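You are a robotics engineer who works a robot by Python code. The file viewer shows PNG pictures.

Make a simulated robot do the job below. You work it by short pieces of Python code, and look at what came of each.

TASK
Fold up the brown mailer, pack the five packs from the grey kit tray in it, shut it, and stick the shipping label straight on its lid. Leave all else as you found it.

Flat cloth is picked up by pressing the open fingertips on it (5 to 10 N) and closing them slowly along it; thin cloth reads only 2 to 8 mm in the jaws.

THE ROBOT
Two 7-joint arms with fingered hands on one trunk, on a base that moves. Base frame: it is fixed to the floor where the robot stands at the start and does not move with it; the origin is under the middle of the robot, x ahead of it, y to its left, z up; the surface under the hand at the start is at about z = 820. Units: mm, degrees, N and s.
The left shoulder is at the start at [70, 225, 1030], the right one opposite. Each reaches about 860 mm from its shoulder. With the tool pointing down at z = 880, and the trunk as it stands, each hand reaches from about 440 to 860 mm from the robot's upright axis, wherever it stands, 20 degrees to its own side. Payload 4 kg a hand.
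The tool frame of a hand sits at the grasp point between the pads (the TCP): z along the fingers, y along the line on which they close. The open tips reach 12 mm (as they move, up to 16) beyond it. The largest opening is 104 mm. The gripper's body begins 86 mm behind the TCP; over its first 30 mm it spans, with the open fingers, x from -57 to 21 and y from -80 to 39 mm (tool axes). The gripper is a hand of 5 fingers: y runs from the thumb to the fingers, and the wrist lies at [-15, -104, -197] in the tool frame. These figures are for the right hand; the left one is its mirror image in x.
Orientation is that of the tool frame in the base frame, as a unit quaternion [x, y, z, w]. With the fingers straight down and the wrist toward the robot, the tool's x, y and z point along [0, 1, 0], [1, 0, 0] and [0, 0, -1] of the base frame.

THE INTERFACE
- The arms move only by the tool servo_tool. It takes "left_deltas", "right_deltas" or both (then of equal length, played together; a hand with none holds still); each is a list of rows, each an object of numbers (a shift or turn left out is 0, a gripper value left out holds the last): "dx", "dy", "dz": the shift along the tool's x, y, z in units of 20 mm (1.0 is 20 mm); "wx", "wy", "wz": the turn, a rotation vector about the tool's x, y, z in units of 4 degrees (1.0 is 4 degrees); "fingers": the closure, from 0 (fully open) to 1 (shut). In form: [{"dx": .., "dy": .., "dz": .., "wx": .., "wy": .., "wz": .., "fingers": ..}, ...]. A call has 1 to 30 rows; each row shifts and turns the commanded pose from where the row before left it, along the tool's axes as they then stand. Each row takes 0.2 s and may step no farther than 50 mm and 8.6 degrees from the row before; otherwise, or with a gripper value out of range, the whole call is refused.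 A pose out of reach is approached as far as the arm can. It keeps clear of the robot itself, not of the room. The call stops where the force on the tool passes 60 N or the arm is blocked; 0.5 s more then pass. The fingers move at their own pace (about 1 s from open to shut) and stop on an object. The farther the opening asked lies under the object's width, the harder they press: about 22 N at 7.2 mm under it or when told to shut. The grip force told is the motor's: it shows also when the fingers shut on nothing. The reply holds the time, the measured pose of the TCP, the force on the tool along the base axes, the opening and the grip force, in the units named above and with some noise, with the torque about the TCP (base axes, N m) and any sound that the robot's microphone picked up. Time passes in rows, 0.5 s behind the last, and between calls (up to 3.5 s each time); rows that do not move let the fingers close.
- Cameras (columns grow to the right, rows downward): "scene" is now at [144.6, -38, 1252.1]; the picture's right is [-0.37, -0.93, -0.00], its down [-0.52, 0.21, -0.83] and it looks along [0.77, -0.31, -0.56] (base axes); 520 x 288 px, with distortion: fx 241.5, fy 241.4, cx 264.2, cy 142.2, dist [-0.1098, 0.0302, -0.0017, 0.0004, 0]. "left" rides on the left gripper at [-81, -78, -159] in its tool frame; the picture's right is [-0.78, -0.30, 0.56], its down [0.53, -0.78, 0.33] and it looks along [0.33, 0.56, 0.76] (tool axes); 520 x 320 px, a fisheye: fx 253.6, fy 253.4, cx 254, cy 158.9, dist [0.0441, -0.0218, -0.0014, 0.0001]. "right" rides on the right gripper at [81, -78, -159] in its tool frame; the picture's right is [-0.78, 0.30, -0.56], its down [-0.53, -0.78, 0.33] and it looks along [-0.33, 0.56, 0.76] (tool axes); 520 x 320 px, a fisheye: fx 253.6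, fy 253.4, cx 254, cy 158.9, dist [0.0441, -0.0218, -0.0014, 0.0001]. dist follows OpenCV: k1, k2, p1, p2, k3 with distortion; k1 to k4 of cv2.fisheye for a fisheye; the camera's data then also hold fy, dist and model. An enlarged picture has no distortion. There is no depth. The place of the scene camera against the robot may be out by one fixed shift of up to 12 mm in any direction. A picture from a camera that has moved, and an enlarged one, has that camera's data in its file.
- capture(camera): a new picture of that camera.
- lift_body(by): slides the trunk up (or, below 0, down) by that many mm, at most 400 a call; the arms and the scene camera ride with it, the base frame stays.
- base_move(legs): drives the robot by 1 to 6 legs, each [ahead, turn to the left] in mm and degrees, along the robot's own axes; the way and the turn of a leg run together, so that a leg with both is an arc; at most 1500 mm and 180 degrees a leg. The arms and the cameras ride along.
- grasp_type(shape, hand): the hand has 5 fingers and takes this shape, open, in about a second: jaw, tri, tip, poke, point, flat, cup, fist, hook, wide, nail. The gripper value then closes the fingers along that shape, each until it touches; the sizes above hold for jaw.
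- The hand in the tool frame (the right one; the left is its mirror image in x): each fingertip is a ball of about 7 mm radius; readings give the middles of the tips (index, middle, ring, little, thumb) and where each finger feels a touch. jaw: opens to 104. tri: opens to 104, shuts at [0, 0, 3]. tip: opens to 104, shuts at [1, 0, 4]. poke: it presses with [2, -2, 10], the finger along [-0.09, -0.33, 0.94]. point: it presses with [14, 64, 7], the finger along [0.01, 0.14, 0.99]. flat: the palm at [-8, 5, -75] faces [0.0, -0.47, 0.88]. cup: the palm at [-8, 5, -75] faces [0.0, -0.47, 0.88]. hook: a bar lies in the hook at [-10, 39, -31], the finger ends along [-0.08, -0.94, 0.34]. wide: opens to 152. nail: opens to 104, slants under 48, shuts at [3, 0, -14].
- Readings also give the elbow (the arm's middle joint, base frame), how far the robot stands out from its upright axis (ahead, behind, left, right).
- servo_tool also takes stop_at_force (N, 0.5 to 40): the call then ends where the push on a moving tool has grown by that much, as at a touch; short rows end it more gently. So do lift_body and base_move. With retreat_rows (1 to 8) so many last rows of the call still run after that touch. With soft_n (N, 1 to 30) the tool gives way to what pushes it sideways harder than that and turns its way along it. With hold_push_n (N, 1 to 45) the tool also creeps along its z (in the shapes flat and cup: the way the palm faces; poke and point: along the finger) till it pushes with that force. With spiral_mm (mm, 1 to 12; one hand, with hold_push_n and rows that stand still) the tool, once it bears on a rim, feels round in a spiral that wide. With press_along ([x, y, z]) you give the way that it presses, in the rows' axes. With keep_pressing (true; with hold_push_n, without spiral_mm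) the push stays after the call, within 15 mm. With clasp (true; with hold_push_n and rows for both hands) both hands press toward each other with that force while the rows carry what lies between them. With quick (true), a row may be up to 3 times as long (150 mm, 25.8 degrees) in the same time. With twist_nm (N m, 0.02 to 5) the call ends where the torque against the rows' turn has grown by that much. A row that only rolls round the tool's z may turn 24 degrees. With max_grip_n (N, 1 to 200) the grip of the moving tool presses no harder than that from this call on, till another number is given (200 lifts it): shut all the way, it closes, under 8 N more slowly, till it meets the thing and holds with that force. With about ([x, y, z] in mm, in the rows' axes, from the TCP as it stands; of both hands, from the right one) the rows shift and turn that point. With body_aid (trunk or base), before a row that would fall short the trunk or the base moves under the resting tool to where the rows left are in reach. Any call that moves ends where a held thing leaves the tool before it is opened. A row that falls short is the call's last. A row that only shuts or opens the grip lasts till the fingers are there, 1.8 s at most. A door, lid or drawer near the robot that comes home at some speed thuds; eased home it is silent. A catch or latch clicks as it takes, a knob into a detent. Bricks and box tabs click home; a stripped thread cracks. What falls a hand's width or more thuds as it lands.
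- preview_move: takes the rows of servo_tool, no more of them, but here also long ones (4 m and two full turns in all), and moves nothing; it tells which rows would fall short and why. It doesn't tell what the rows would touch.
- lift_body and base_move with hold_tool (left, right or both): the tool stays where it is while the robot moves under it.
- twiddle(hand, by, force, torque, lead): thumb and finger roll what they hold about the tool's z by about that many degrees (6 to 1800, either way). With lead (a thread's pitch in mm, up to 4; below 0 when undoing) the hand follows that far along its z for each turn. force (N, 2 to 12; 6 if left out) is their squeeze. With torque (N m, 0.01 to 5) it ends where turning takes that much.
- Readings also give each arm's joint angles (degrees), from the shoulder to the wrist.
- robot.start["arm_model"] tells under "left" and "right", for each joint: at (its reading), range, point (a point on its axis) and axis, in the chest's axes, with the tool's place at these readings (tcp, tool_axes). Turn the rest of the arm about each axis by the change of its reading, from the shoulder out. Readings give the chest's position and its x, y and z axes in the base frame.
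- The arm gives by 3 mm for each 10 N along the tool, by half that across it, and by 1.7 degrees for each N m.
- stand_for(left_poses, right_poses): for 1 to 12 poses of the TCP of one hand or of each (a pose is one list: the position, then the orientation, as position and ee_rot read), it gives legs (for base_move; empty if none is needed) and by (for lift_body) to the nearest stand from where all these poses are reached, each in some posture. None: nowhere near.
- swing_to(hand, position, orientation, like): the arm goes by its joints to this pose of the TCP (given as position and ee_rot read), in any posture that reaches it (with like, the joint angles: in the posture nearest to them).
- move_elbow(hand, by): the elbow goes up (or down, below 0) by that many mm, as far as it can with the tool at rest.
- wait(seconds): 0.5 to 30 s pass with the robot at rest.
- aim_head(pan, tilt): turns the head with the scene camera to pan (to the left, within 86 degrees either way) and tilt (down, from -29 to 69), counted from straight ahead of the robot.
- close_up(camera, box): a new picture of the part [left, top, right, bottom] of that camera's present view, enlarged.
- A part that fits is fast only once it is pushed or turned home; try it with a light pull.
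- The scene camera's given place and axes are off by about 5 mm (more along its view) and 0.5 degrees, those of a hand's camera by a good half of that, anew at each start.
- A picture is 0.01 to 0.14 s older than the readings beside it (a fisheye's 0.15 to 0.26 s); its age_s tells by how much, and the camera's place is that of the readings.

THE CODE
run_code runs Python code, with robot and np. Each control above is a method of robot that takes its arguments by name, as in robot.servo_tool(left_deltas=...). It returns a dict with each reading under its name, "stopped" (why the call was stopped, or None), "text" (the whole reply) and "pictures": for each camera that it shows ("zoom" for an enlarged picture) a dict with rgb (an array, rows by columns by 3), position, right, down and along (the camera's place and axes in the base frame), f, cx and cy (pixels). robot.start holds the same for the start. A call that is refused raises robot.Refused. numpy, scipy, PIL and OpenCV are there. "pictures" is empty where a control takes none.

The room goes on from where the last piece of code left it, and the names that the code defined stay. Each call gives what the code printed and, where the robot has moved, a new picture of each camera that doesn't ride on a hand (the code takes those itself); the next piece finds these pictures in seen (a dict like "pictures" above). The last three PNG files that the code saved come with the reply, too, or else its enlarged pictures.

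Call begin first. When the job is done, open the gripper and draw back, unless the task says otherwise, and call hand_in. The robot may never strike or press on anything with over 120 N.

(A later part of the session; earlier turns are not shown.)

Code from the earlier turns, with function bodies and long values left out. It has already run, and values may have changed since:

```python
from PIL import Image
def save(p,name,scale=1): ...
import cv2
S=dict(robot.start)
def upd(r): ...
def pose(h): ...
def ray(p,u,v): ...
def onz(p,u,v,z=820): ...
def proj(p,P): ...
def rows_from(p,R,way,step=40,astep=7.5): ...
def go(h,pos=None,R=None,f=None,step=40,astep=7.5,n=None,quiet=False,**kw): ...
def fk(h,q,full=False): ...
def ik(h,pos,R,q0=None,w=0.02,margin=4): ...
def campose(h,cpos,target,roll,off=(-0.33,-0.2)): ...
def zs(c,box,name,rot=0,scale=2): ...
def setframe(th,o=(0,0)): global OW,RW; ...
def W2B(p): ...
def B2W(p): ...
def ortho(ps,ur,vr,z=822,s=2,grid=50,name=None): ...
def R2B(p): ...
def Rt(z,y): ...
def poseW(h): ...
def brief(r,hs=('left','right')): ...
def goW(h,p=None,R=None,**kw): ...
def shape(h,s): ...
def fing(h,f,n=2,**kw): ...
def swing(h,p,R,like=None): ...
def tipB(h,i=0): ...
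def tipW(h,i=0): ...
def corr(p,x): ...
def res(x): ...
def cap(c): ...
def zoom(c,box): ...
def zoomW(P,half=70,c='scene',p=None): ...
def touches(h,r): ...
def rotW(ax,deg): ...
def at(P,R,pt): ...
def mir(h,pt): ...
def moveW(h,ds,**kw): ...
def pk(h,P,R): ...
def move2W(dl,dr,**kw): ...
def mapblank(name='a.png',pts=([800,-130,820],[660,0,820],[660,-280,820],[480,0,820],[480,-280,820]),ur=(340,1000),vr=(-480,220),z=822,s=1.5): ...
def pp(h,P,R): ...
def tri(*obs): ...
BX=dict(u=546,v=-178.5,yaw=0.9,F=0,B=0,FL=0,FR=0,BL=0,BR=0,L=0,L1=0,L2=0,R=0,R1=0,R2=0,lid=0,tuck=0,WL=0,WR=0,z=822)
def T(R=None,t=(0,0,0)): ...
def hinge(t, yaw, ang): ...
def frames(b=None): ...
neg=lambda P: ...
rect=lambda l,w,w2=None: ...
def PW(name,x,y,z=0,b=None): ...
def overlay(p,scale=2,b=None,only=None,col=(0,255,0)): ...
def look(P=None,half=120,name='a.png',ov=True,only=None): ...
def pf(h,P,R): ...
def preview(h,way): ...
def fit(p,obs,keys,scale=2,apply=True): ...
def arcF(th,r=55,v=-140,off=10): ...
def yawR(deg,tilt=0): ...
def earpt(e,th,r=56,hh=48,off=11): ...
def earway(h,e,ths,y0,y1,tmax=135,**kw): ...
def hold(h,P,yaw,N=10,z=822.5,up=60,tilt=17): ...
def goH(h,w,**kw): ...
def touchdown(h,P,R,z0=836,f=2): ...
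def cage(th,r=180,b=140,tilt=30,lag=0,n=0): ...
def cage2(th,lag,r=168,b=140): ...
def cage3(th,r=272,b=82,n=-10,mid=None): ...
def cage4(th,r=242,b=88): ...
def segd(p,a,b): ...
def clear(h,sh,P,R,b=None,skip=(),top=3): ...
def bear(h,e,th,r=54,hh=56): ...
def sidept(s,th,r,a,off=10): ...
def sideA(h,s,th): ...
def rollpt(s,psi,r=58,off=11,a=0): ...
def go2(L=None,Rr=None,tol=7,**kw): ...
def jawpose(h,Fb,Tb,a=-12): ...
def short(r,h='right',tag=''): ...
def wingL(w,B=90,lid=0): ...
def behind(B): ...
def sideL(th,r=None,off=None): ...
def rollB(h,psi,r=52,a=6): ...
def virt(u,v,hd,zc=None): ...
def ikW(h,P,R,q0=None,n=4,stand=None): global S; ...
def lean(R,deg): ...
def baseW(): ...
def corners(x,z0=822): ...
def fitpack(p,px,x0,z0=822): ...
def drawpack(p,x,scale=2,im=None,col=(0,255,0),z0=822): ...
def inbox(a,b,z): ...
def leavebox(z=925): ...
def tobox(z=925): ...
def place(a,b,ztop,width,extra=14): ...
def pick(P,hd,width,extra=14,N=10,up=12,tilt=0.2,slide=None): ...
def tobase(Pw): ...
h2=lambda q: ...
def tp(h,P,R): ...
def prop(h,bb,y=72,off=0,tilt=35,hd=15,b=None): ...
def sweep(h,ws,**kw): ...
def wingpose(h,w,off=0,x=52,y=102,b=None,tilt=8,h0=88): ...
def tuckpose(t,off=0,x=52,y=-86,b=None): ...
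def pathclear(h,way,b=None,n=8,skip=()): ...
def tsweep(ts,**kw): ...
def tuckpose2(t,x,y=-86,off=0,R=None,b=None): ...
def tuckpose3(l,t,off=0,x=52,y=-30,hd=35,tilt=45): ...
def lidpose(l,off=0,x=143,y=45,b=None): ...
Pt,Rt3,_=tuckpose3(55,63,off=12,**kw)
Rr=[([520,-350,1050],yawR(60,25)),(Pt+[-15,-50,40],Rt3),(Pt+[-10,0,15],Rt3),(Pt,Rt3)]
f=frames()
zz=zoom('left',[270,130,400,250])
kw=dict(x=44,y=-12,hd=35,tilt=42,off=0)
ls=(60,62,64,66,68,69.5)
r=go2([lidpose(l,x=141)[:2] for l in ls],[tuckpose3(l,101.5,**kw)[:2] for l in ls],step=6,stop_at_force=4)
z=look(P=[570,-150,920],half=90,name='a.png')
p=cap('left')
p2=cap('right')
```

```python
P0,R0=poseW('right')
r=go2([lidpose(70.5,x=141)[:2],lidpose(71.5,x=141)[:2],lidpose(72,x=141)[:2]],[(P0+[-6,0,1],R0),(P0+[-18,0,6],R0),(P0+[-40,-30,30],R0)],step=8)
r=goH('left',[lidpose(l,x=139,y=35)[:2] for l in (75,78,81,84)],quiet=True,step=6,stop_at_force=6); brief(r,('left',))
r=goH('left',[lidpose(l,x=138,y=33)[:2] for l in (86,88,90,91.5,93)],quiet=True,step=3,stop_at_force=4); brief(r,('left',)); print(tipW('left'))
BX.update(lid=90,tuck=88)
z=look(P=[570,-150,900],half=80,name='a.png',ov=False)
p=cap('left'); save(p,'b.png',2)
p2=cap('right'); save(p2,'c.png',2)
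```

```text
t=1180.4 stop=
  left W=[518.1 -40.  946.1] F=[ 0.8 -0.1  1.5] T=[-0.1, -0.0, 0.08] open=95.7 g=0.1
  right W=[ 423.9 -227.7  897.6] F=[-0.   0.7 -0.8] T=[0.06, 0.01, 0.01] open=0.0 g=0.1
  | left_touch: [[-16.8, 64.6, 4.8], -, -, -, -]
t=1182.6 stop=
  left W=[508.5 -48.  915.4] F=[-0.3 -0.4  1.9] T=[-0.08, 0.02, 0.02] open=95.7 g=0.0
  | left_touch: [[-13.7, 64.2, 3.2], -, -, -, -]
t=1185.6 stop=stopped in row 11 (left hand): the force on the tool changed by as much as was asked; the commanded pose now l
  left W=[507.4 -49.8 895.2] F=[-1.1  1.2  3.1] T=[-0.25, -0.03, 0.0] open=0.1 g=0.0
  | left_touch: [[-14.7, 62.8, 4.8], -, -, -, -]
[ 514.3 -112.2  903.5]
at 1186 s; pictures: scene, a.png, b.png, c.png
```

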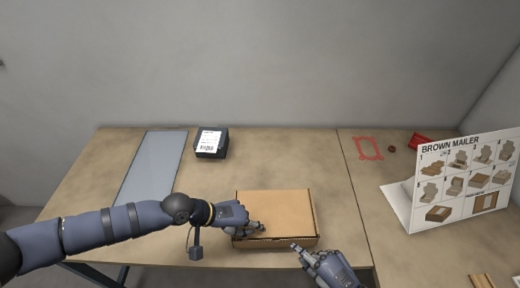

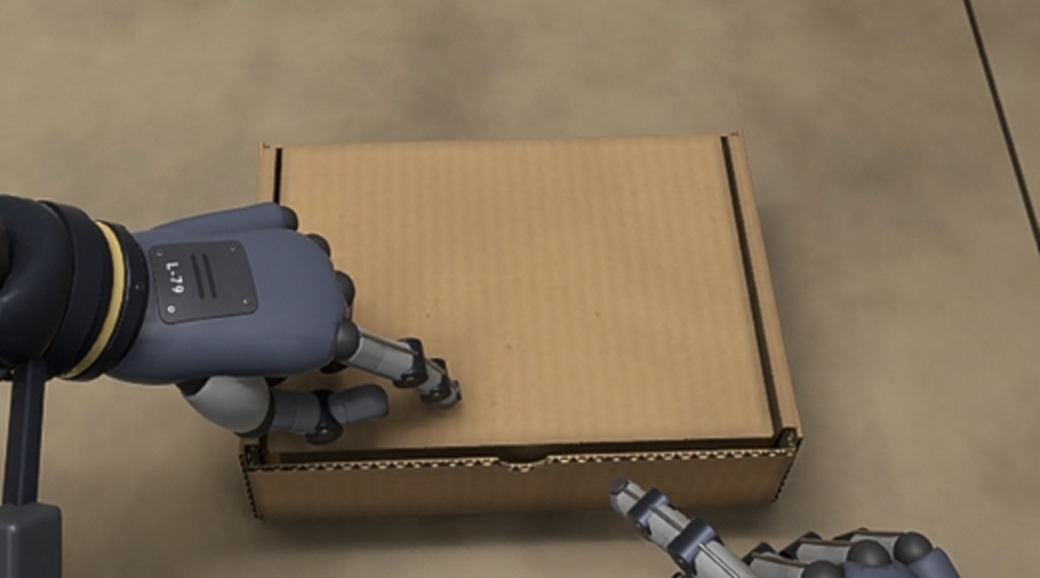

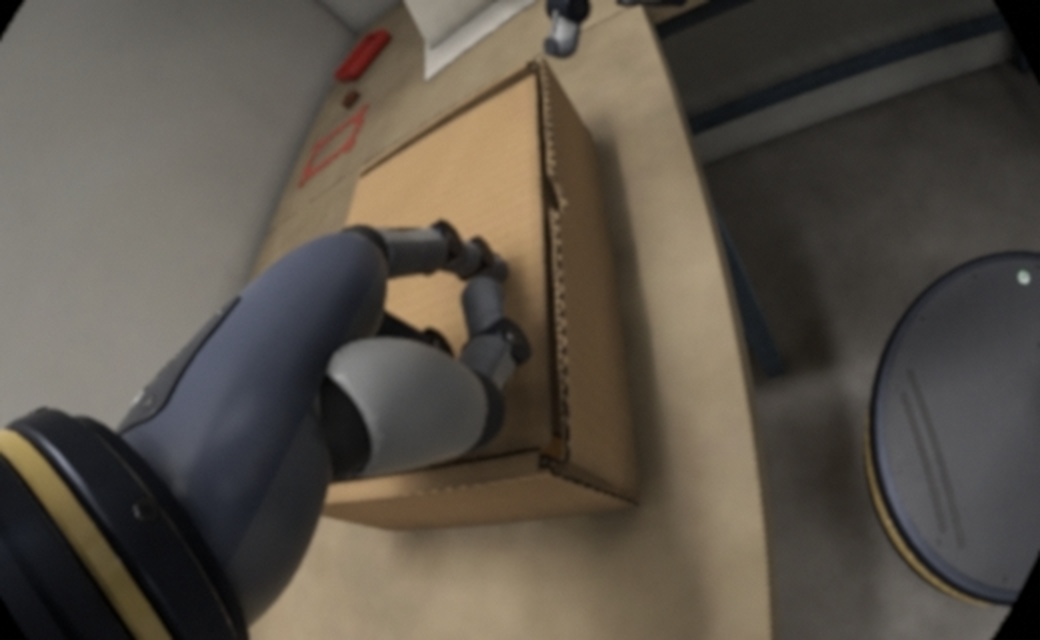

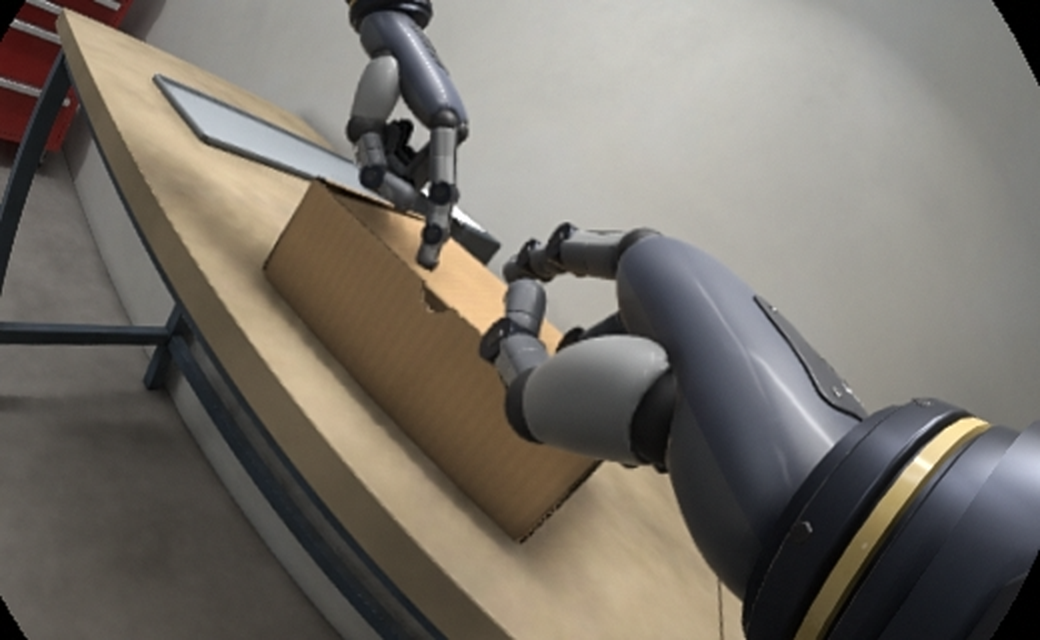

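```python
r=moveW('left',[[0,0,1.5]]*6+[[0,0,4]]*3); short(r,'left')
P0,R0=poseW('left')
goH('left',[(P0+[0,0,40],R0),(P0+[10,130,60],R0)],quiet=True,step=25)
r=upd(robot.wait(seconds=5))
z=look(P=[570,-150,900],half=80,name='a.png',ov=False)
p=cap('left'); save(p,'b.png',2)
p2=cap('right'); save(p2,'c.png',2)
```

```text
[506.7 -51.1 914.1] F [ 0.   0.9 -0.7] op 0.1 g 0.1 None []
at 1195 s; pictures: scene, a.png, b.png, c.png
```

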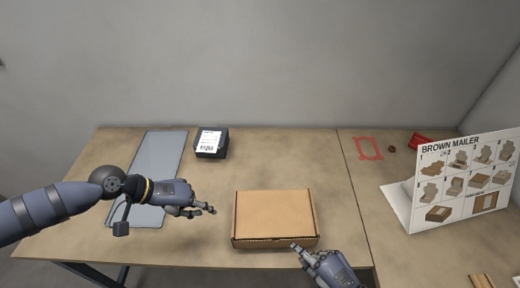

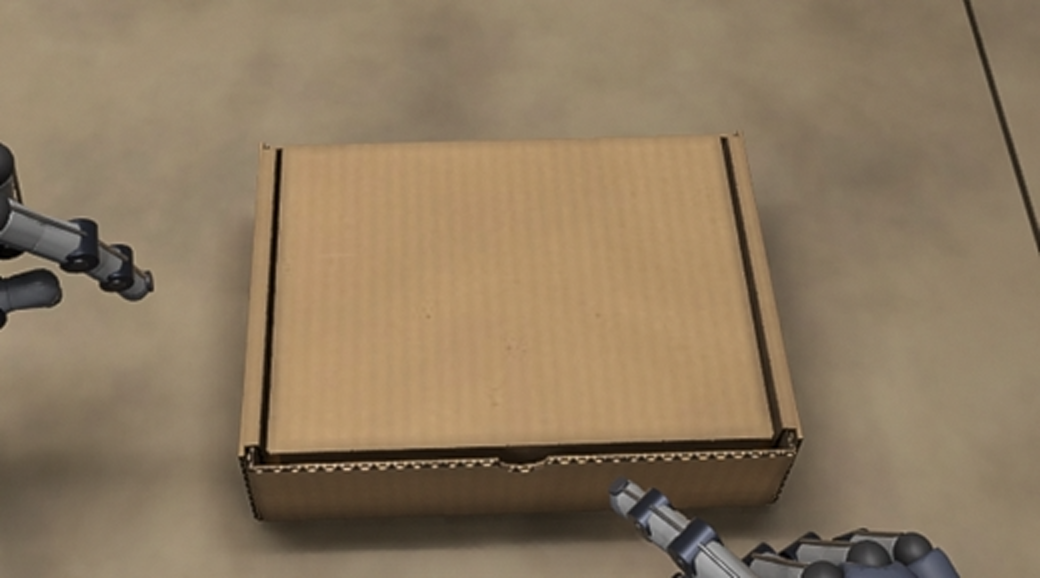

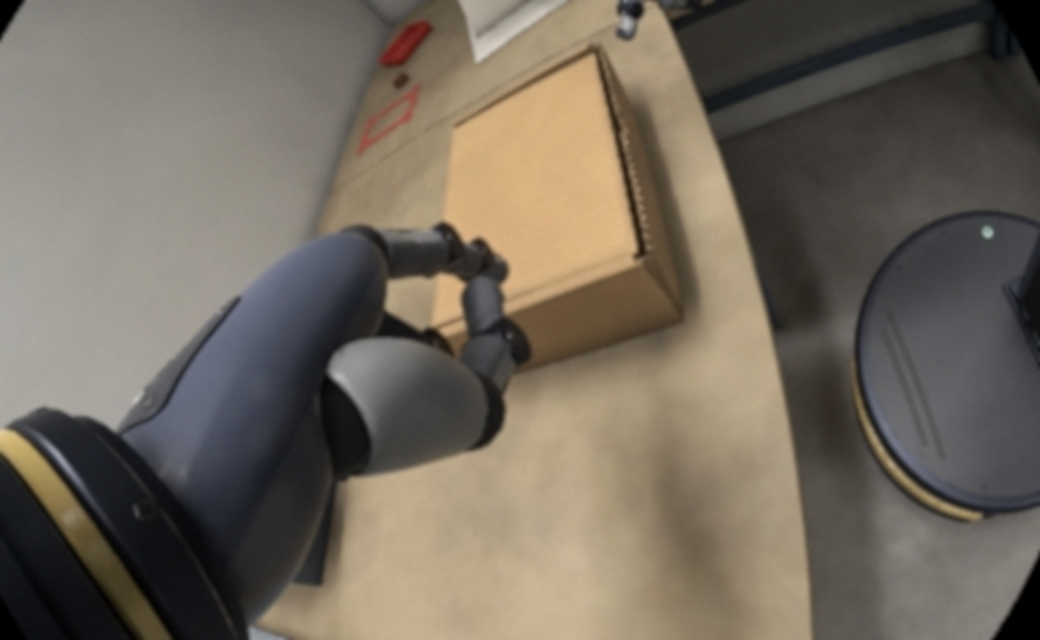

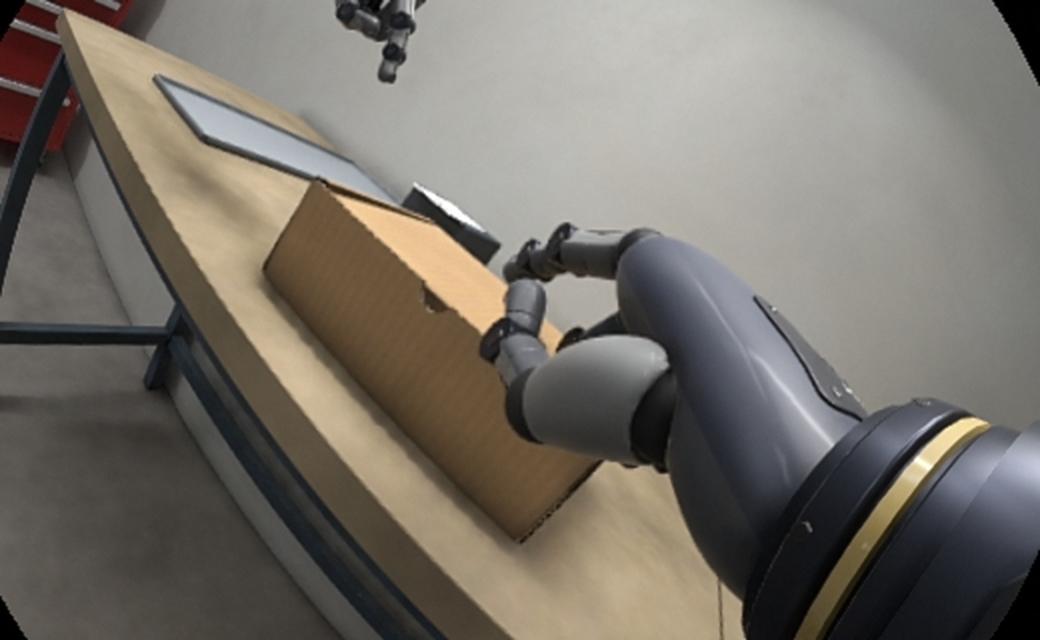

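```python
zBox=z
r=upd(robot.aim_head(pan=-38,tilt=38))
p=cap('scene'); 
z=zoomW([590,-760,900],60); save(z,'a.png',2)
r=upd(robot.aim_head(pan=12,tilt=35))
zD=zoomW([900,100,880],35); save(zD,'b.png',2)
```

```text
at 1198 s; pictures: scene, a.png, b.png
```

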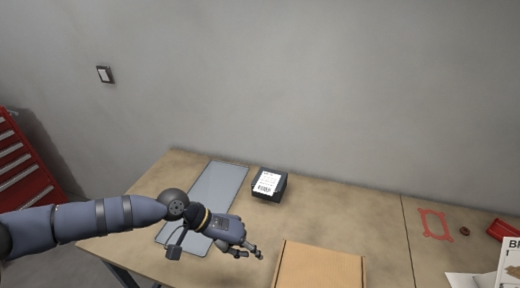

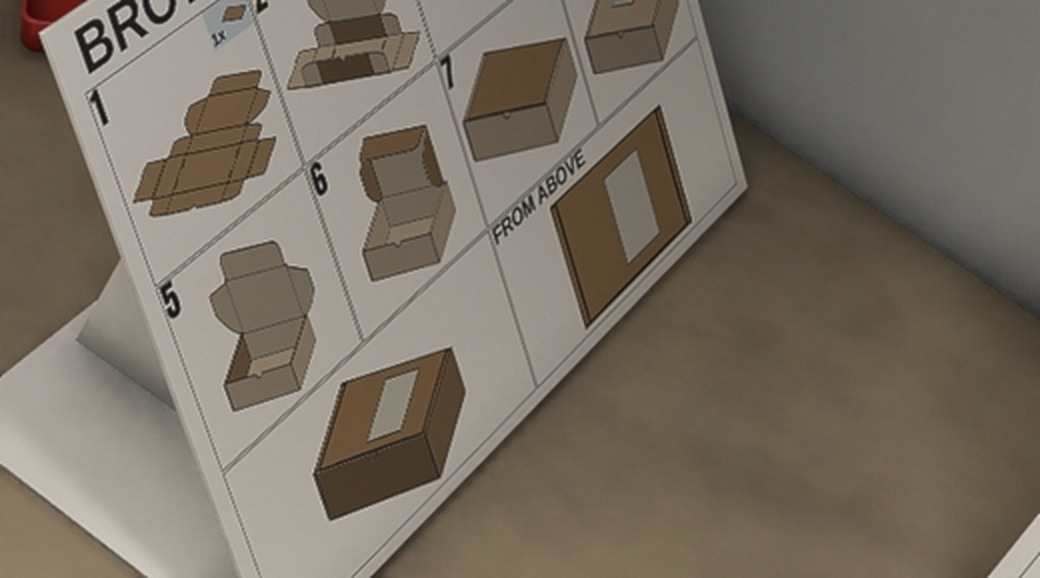

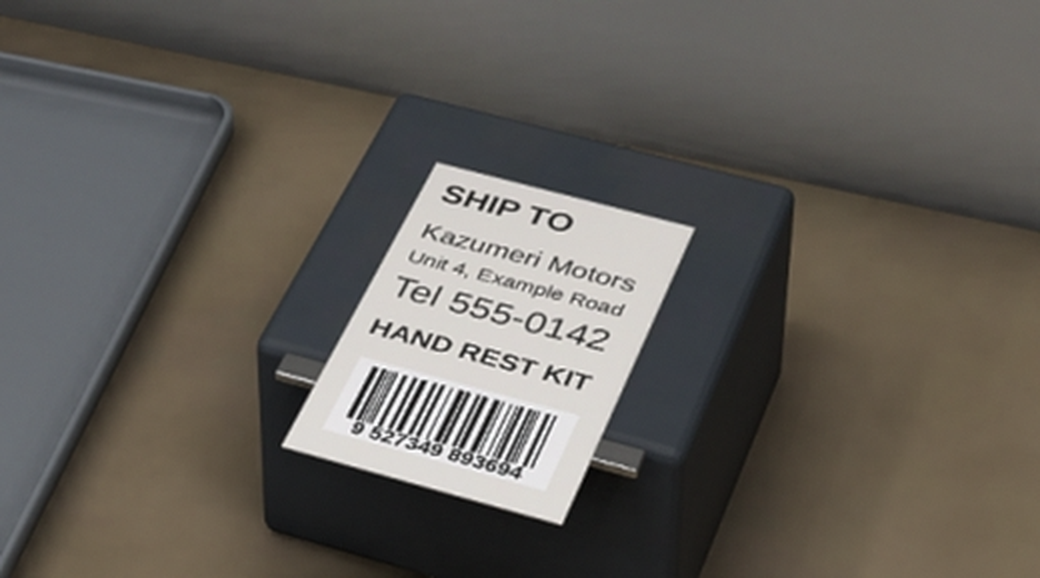

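```python
Hm=cv2.getPerspectiveTransform(np.float32([(552,208),(660,107),(691,222),(587,327)]),np.float32([(82,125),(82,-125),(-82,-125),(-82,125)]))
print(cv2.perspectiveTransform(np.float32([[(606,178),(637,150),(659,233),(628,263)]]),Hm))
P0,R0=poseW('right')
goH('right',[([420,-320,960],yawR(30,35))],quiet=True,step=30,tol=12)
goH('left',[([640,150,960],yawR(-45,25)),([740,230,900],yawR(-35,35))],quiet=True,step=35)
print(S['left_joint angles'])
pL=cap('left'); save(pL,'a.png',2)
zL=zoomW([880,100,890],60,c='left',p=pL); save(zL,'b.png',2)
```

```text
[[[ 59.7  13.9]
  [ 58.3 -58.3]
  [-58.  -56.6]
  [-57.   17.7]]]
[45.1, 26.0, -39.5, 21.3, -39.7, 50.0, 68.1]
at 1202 s; pictures: scene, a.png, b.png
```

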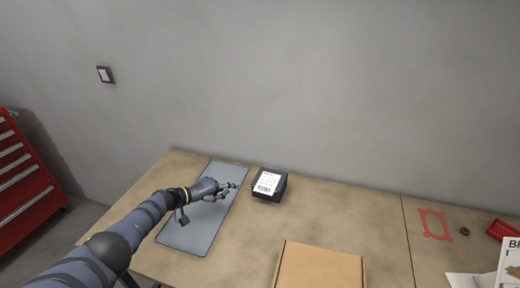

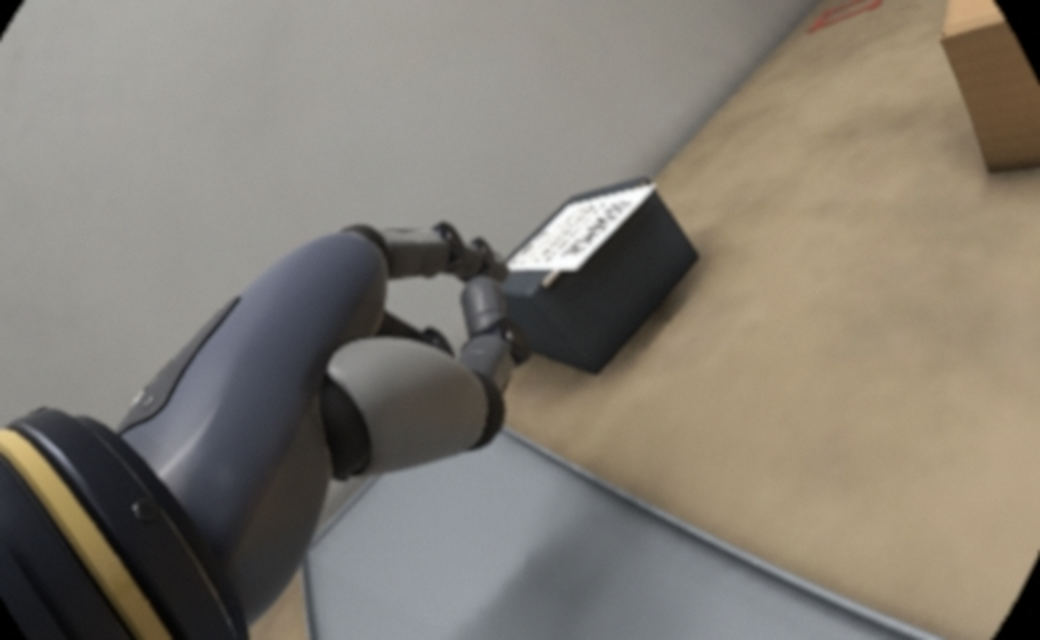

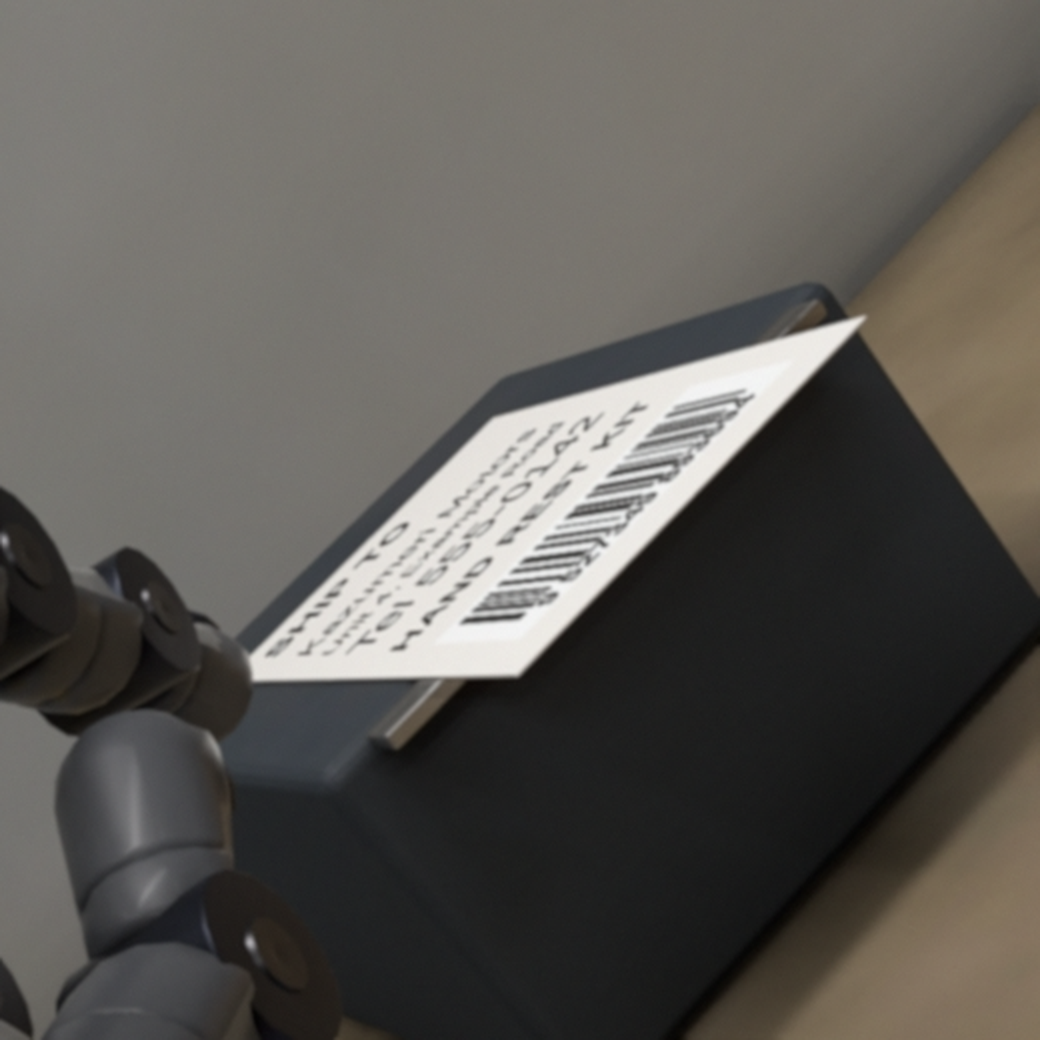

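```python
def T2(pa,a,pb,b):
    t=tri((pa,h2(a[0]),h2(a[1])),(pb,h2(b[0]),h2(b[1])))
    return (B2W(t[0]),t[1]) if isinstance(t,tuple) else B2W(t)
for nm,a,b in [('label near left',(282,446),(520,677)),('near right',(563,524),(866,316)),('far right',(695,228),(491,418)),('bar left front top',(276,372),(391,740)),('bar right front top',(640,465),(822,301)),('disp top near left',(258,348),(335,790)),('disp top near right',(682,458),(825,288)),('disp bottom near right',(676,640),(1048,610))]:
    print(nm,T2(zD,a,zL,b))
print('far left',B2W(onz(zD,h2(436),h2(162),892)))
```

```text
label near left [814.  140.7 895.6]
near right [809.7  64.5 896.8]
far right [923.9  59.8 897. ]
bar left front top [839.5 151.6 894.2]
bar right front top [834.7  50.9 895.5]
disp top near left [848.6 160.2 891.9]
disp top near right [843.   42.1 893.4]
disp bottom near right [843.5  41.  822.7]
far left [931.8 136.6 892. ]
at 1202 s; pictures: none, as the robot has not moved
```

```python
R=yawR(BX['yaw']-90,28)
c=lambda b,z:tp('left',inbox(0,b,z),R)
Lw=[([660,170,930],yawR(-60,30)),(c(170,900),R),(c(142,862),R)]
pathclear('left',Lw); preview('left',Lw+[(c(100,862),R)])
goH('left',Lw,quiet=True,step=35)
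r=goH('left',[(c(99,862),R)],step=5,stop_at_force=8)
goH('left',[(c(125,866),R),(c(170,930),R)],quiet=True,step=25)
BX['v']-=35
r=upd(robot.aim_head(pan=-5,tilt=50))
z=look(P=[570,-180,900],half=80,name='a.png')
```

```text
left [(153.0, 'dip1', 'L'), (49.8, 'dip1', 'L'), (21.2, 'dip1', 'L')]
every row is in reach
left fingertips at the last pose, as now bent (base frame): [[528.0, -219.0, 861.0], [573.0, -139.0, 878.0], [590.0, -139.0, 883.0], [602.0, -140.0, 886.0], [536.0, -179.0, 870.0]]
t=1206.6 stop=
  left W=[580.5  12.4 832.3] F=[-0.3  3.8  0.1] T=[-0.14, 0.05, 0.03] open=95.9 g=0.0
  | left_touch: [[-9.4, 66.3, 6.6], -, -, -, -]
at 1210 s; pictures: scene, a.png
```

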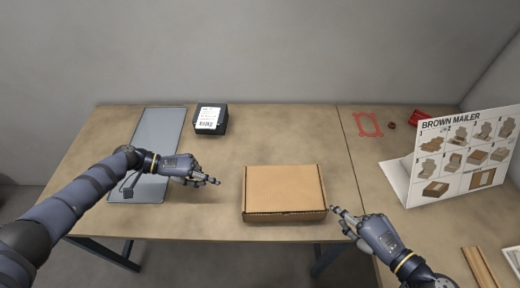

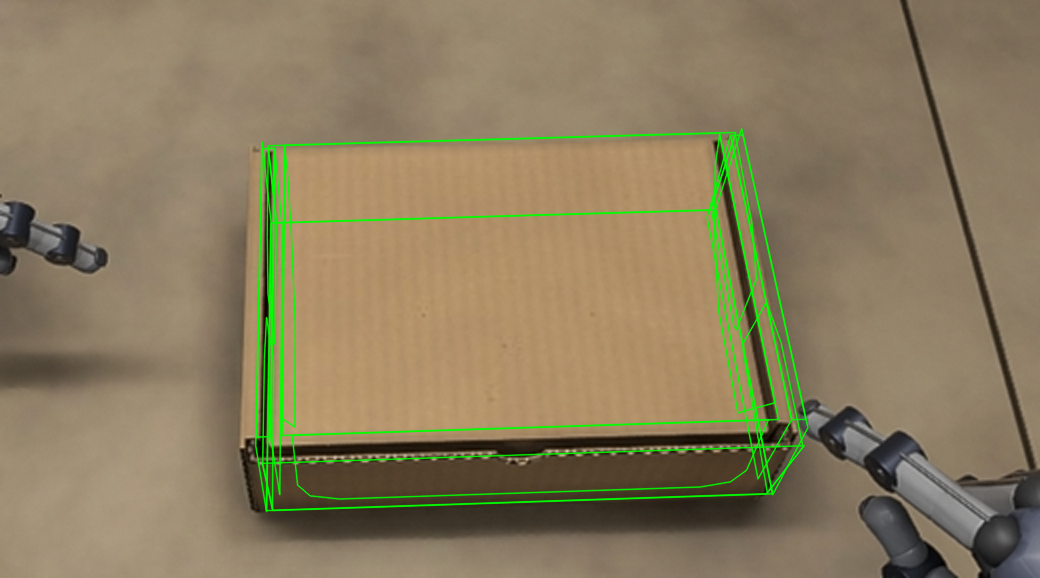

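```python
BX.update(v=-174.5,yaw=1.9,u=572)
zBox=z
goH('right',[([400,-400,960],yawR(30,35))],quiet=True,step=30,tol=15)
goH('left',[([660,130,950],yawR(-30,45))],quiet=True,step=35)
r=upd(robot.lift_body(by=-100,hold_tool='both')); brief(r); print(S['chest position'])
r=shape('left','tri')
for f in (1.0,0.85,0.7):
    r=fing('left',f,2,max_grip_n=8); print(f,S['left_opening'],S['left_fingertips'])
RLab=yawR(-2.8,60)
LabNear=np.array([811.9,102.6,896.2]); eL=np.array([np.cos(np.radians(-2.8)),np.sin(np.radians(-2.8)),0])
Ppinch=LabNear+13*eL+[0,0,1]
Pg=at(Ppinch,RLab,[0,0,3.5])
print(ikW('left',Pg,RLab,n=1),'wrist',Pg+RLab.apply([15,-104,-197]),'cam',Pg+RLab.apply([-91,-95,-182]))
preview('left',[(Pg-50*eL+[0,0,10],RLab),(Pg,RLab)])
```

```text
t=1216.2 stop=
  left W=[659.2 131.3 948.8] F=[-0.2  0.2  0.2] T=[0.06, -0.0, -0.04] open=0.1 g=0.1
  right W=[ 401.1 -399.8  957.3] F=[-0.6  0.2  0. ] T=[0.03, -0.01, 0.02] open=0.0 g=0.1
[35.2, -144.5, 1259.7]
1.0 0.2 [[-7.9, 2.1, 4.1], [8.3, 2.0, 3.4], [24.9, -6.7, -60.9], [36.1, -7.0, -66.5], [0.4, -5.8, 1.7]]
0.85 15.2 [[-8.9, 14.9, 4.0], [8.2, 15.1, 3.9], [24.9, -7.2, -55.2], [36.5, -8.2, -62.4], [-0.6, -16.5, 2.6]]
0.7 30.1 [[-8.9, 22.1, 3.4], [9.1, 21.4, 4.2], [24.8, -7.2, -54.8], [36.5, -8.2, -62.4], [0.1, -24.2, 2.1]]
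(array([ 43.,  22., -67.,  53., -89., -36., 145.]), 0.0, 0.0, 27) wrist [600.2 128.  907.4] cam [612.5  21.2 907.7]
every row is in reach
left fingertips at the last pose, as now bent (base frame): [[825.0, -170.0, 916.0], [831.0, -153.0, 916.0], [775.0, -115.0, 920.0], [773.0, -102.0, 923.0], [805.0, -153.0, 876.0]]
at 1224 s; pictures: scene
```

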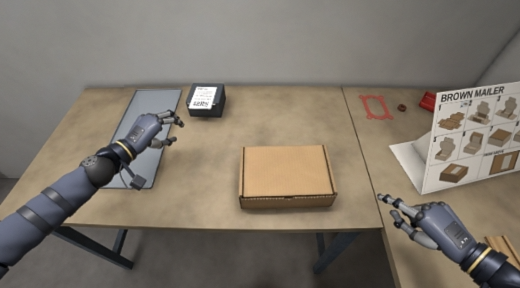

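```python
r=shape('left','jaw')
for f in (1.0,0.72):
    r=fing('left',f,2,max_grip_n=8); print(f,S['left_opening'],S['left_fingertips'])
goH('left',[(Pg-90*eL+[0,0,20],RLab),(Pg-35*eL,RLab)],quiet=True,step=25,astep=6)
print([tipW('left',i) for i in range(5)],S['left_joint angles'],B2W(S['left_elbow']))
r=upd(robot.aim_head(pan=12,tilt=32))
pL=cap('left'); zL=zoomW([812,102,896],65,c='left',p=pL); save(zL,'a.png',2)
zD=zoomW([850,100,890],35); save(zD,'b.png',2)
```

```text
1.0 20.0 [[-6.1, 50.2, 4.8], [11.3, 2.9, 2.7], [28.6, 23.4, 1.2], [42.4, 27.7, -12.2], [-1.1, 0.0, 1.2]]
0.72 30.1 [[-6.1, 20.9, 4.4], [11.0, 21.5, 3.9], [27.3, 22.7, 1.1], [42.6, 24.1, -12.8], [-0.2, -22.6, 3.5]]
[array([799.8,  97. , 915.6]), array([800.5, 114.1, 916.3]), array([799.4, 130.5, 918.7]), array([788.9, 146.3, 926.8]), array([777.5, 103.8, 878.4])] [19.9, -4.7, 5.0, 65.2, -46.7, 16.0, 41.0] [257.6  90.1 950.7]
at 1235 s; pictures: scene, a.png, b.png
```

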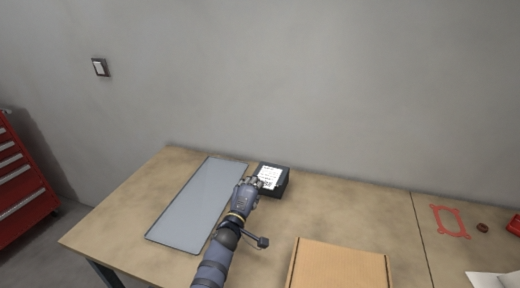

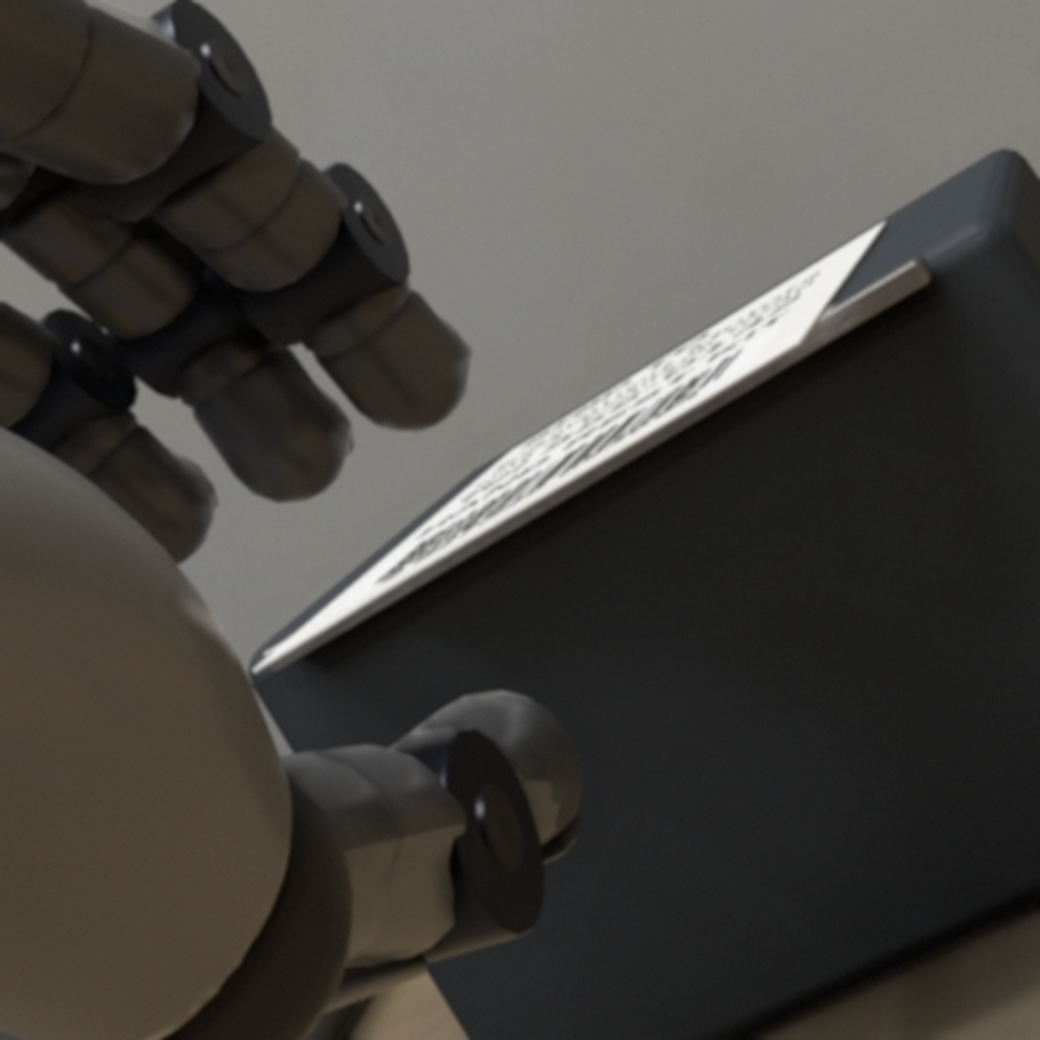

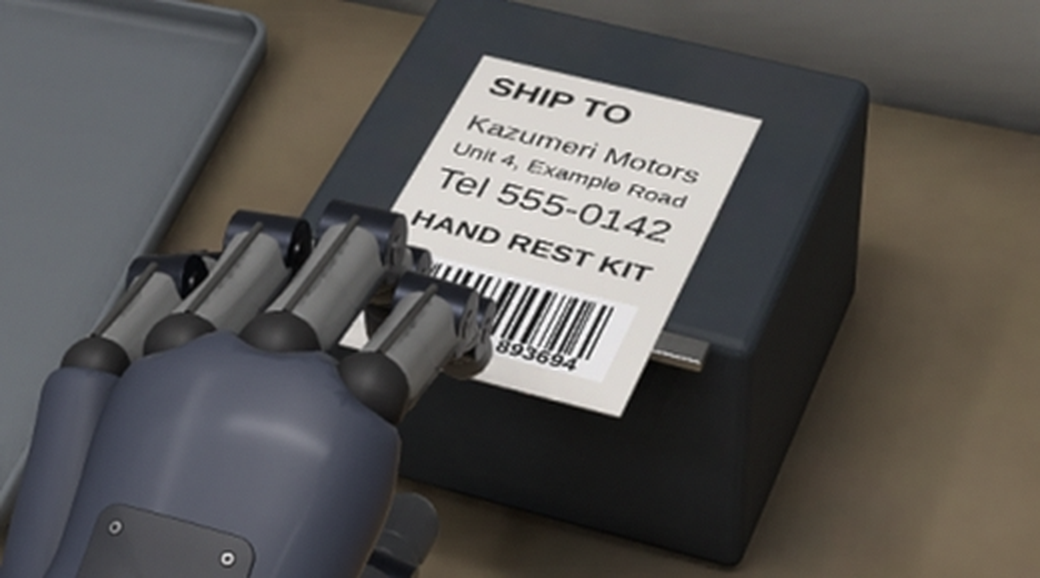

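```python
goH('left',[(Pg-70*eL,RLab)],quiet=True,step=25)
for f,kw in ((1.0,dict(max_grip_n=8)),(0.72,{}),(1.0,dict(max_grip_n=14)),(0.72,{})):
    r=fing('left',f,4,**kw); print(f,kw,S['left_opening'],S['left_finger_force'],S['left_fingertips'],touches('left',r))
print(T2(zD,(621,417),zL,(803,344)),T2(zD,(762,121),zL,(886,222)),T2(zD,(704,357),zL,(918,262)))
```

```text
1.0 {'max_grip_n': 8} 0.0 7.9 [[-6.0, 4.2, 4.2], [11.0, 2.5, 4.1], [28.1, 4.2, 0.7], [43.1, 5.1, -11.3], [0.6, -3.6, 2.1]] None
0.72 {} 29.0 0.0 [[-5.9, 21.3, 3.8], [11.0, 20.6, 4.4], [28.2, 22.0, -0.2], [43.1, 24.2, -12.5], [-0.5, -23.3, 3.1]] None
1.0 {'max_grip_n': 14} 0.1 14.4 [[-7.4, 4.4, 3.8], [10.8, 2.2, 3.3], [27.9, 4.1, -0.5], [43.3, 5.9, -12.2], [0.1, -3.4, 1.7]] None
0.72 {} 29.3 0.0 [[-5.9, 22.1, 3.7], [11.0, 20.6, 3.2], [27.7, 22.2, 0.2], [42.2, 23.6, -11.3], [-0.3, -21.3, 3.4]] None
[811.8  64.4 894.2] [924.9  59.1 894.9] [837.7  51.5 893.4]
at 1244 s; pictures: scene
```

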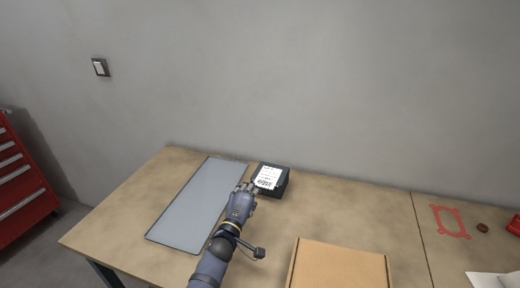

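```python
LabNear=np.array([813.2,102.5,895.0]); Ppinch=LabNear+13.5*eL+[0,0,1.0]
Pg=at(Ppinch,RLab,[0,0,3.5])
goH('left',[(Pg-30*eL,RLab)],quiet=True,step=20)
r=goH('left',[(Pg,RLab)],quiet=True,step=6,stop_at_force=2); short(r,'left')
r=fing('left',0.86,2,max_grip_n=10); short(r,'left'); print([tipW('left',i) for i in range(5)])
pL=cap('left'); zL=zoomW(Ppinch,55,c='left',p=pL); save(zL,'a.png',2)
zD=zoomW([850,100,890],35); save(zD,'b.png',2)
```

```text
[823.8 103.3 898.5] F [ 1.1 -0.1 -0.8] op 29.3 g 0.1 None []
 [823.9 102.9 898.6] F [0.3 0.1 0.1] op 15.0 g 0.1 None []
[array([834. ,  96.4, 909.2]), array([834.8, 113.3, 908.6]), array([833. , 130.3, 911.8]), array([824., 146., 920.]), array([818.5, 102.7, 883.2])]
at 1248 s; pictures: scene, a.png, b.png
```

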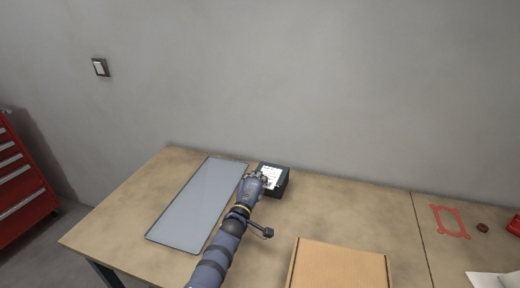

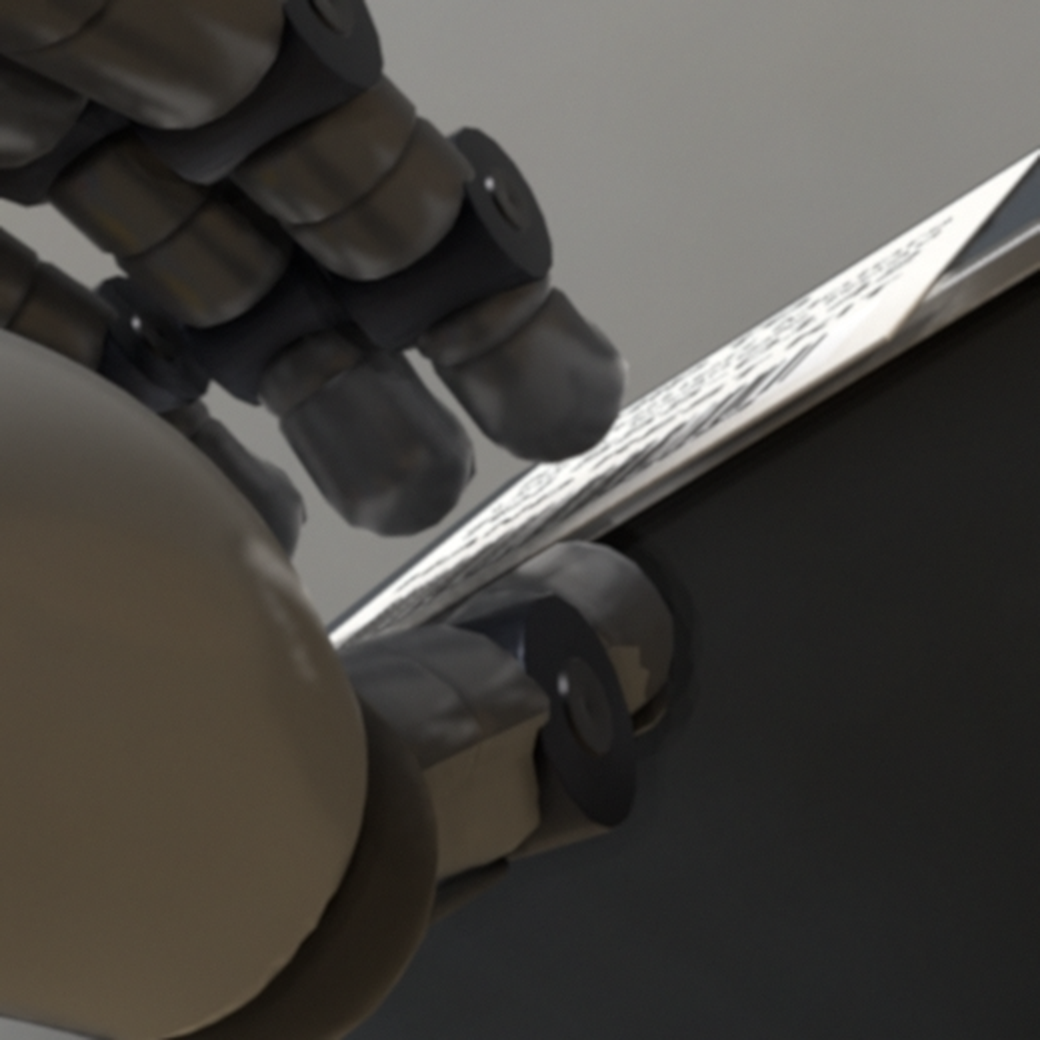

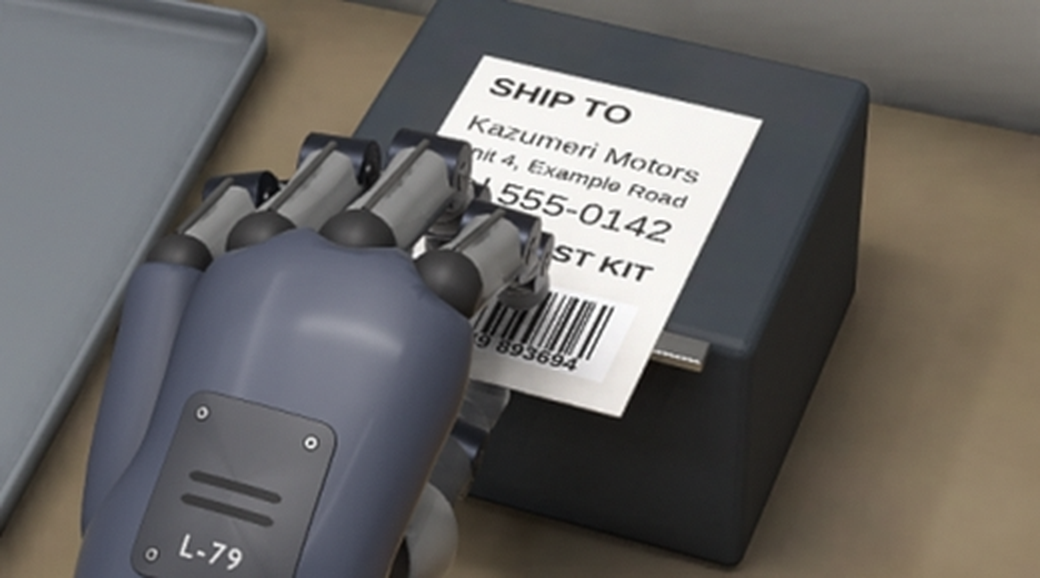

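```python
r=moveW('left',[[2,0,0],[0,0,0]])
r=fing('left',1.0,4,max_grip_n=12); short(r,'left'); print([tipW('left',i) for i in range(5)],S['left_fingertips'])
pL=cap('left'); zL=zoomW(Ppinch,70,c='left',p=pL); save(zL,'a.png',2)
zD=zoomW([850,100,890],35); save(zD,'b.png',2)
```

```text
[824.3 100.8 900.3] F [ 0.2 -0.   1.2] op 0.0 g 11.8 left_touch: [[-6.1, 1.0, 5.1], [11.9, 3.3, 9.2], [28.3, -0.9, 2.5], -, [0.2, -9.1, -11.0]] []
[array([830.6,  94.4, 903.3]), array([831.5, 111.1, 903.9]), array([827.6, 127.8, 902.4]), array([817.6, 143.1, 909.5]), array([822.6, 100.8, 891.4])] [[-6.0, 5.9, 4.3], [10.7, 6.3, 4.2], [27.2, 2.6, 0.9], [42.1, 3.5, -11.9], [-0.1, -8.6, 2.8]]
at 1251 s; pictures: scene, a.png, b.png
```

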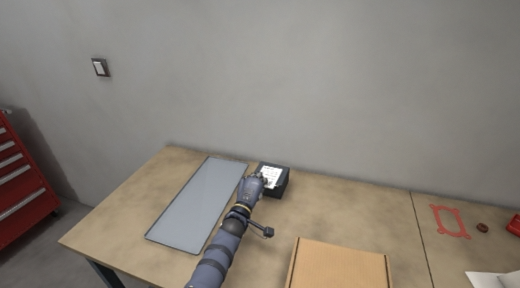

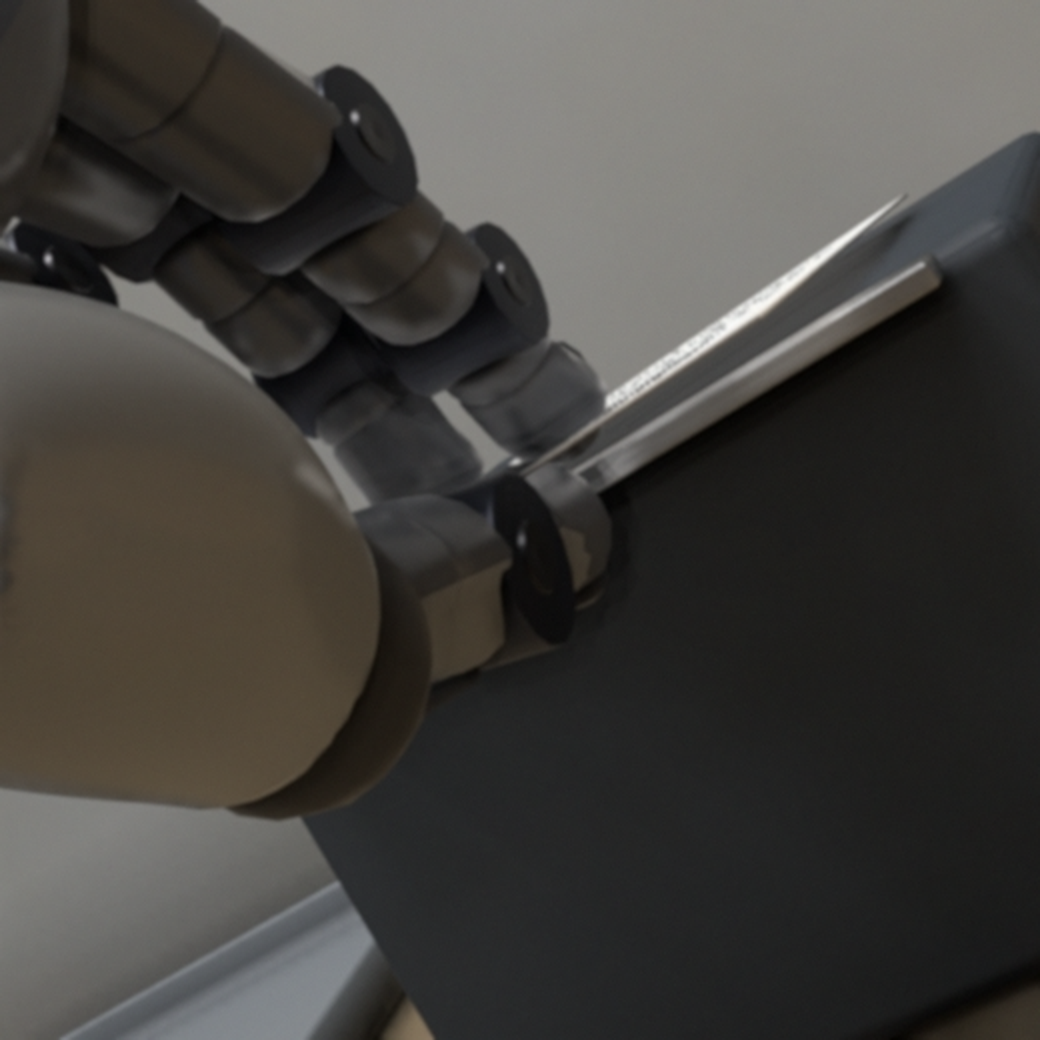

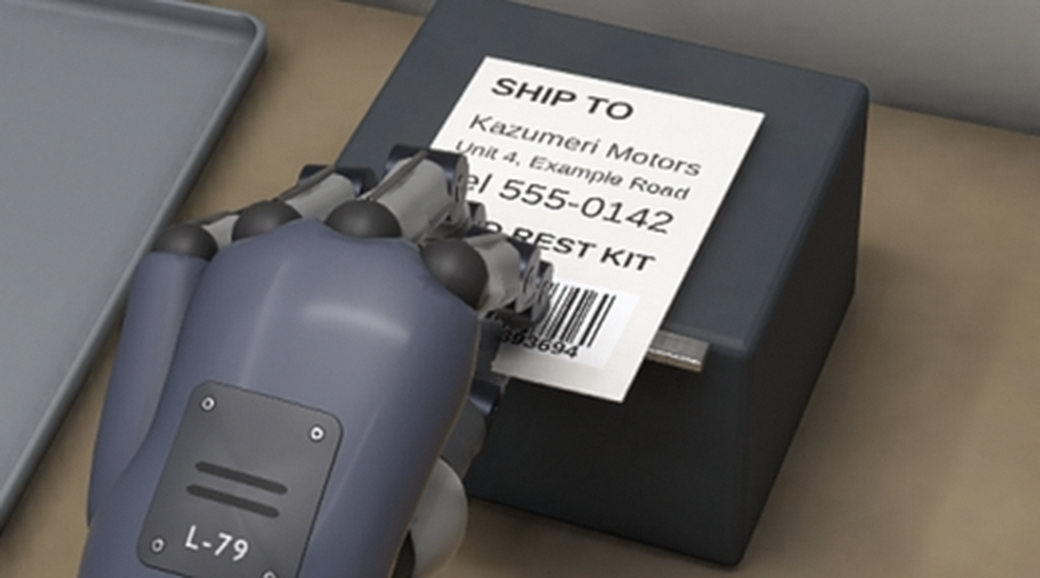

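```python
r=moveW('left',[[-0.5,0,2]]*6+[[0,0,0]]*3,stop_at_force=5); short(r,'left')
pL=cap('left'); zL=zoomW(Ppinch+[20,0,5],80,c='left',p=pL); save(zL,'a.png',2)
zD=zoomW([850,100,890],35); save(zD,'b.png',2)
```

```text
[822.1 101.6 909.7] F [ 0.3 -0.3  1.6] op 0.0 g 11.9 left_touch: [[-6.2, 2.9, 5.7], [11.1, 0.2, 5.5], [26.9, -1.6, 3.1], -, [0.2, -5.4, -9.4]] []
at 1253 s; pictures: scene, a.png, b.png
```

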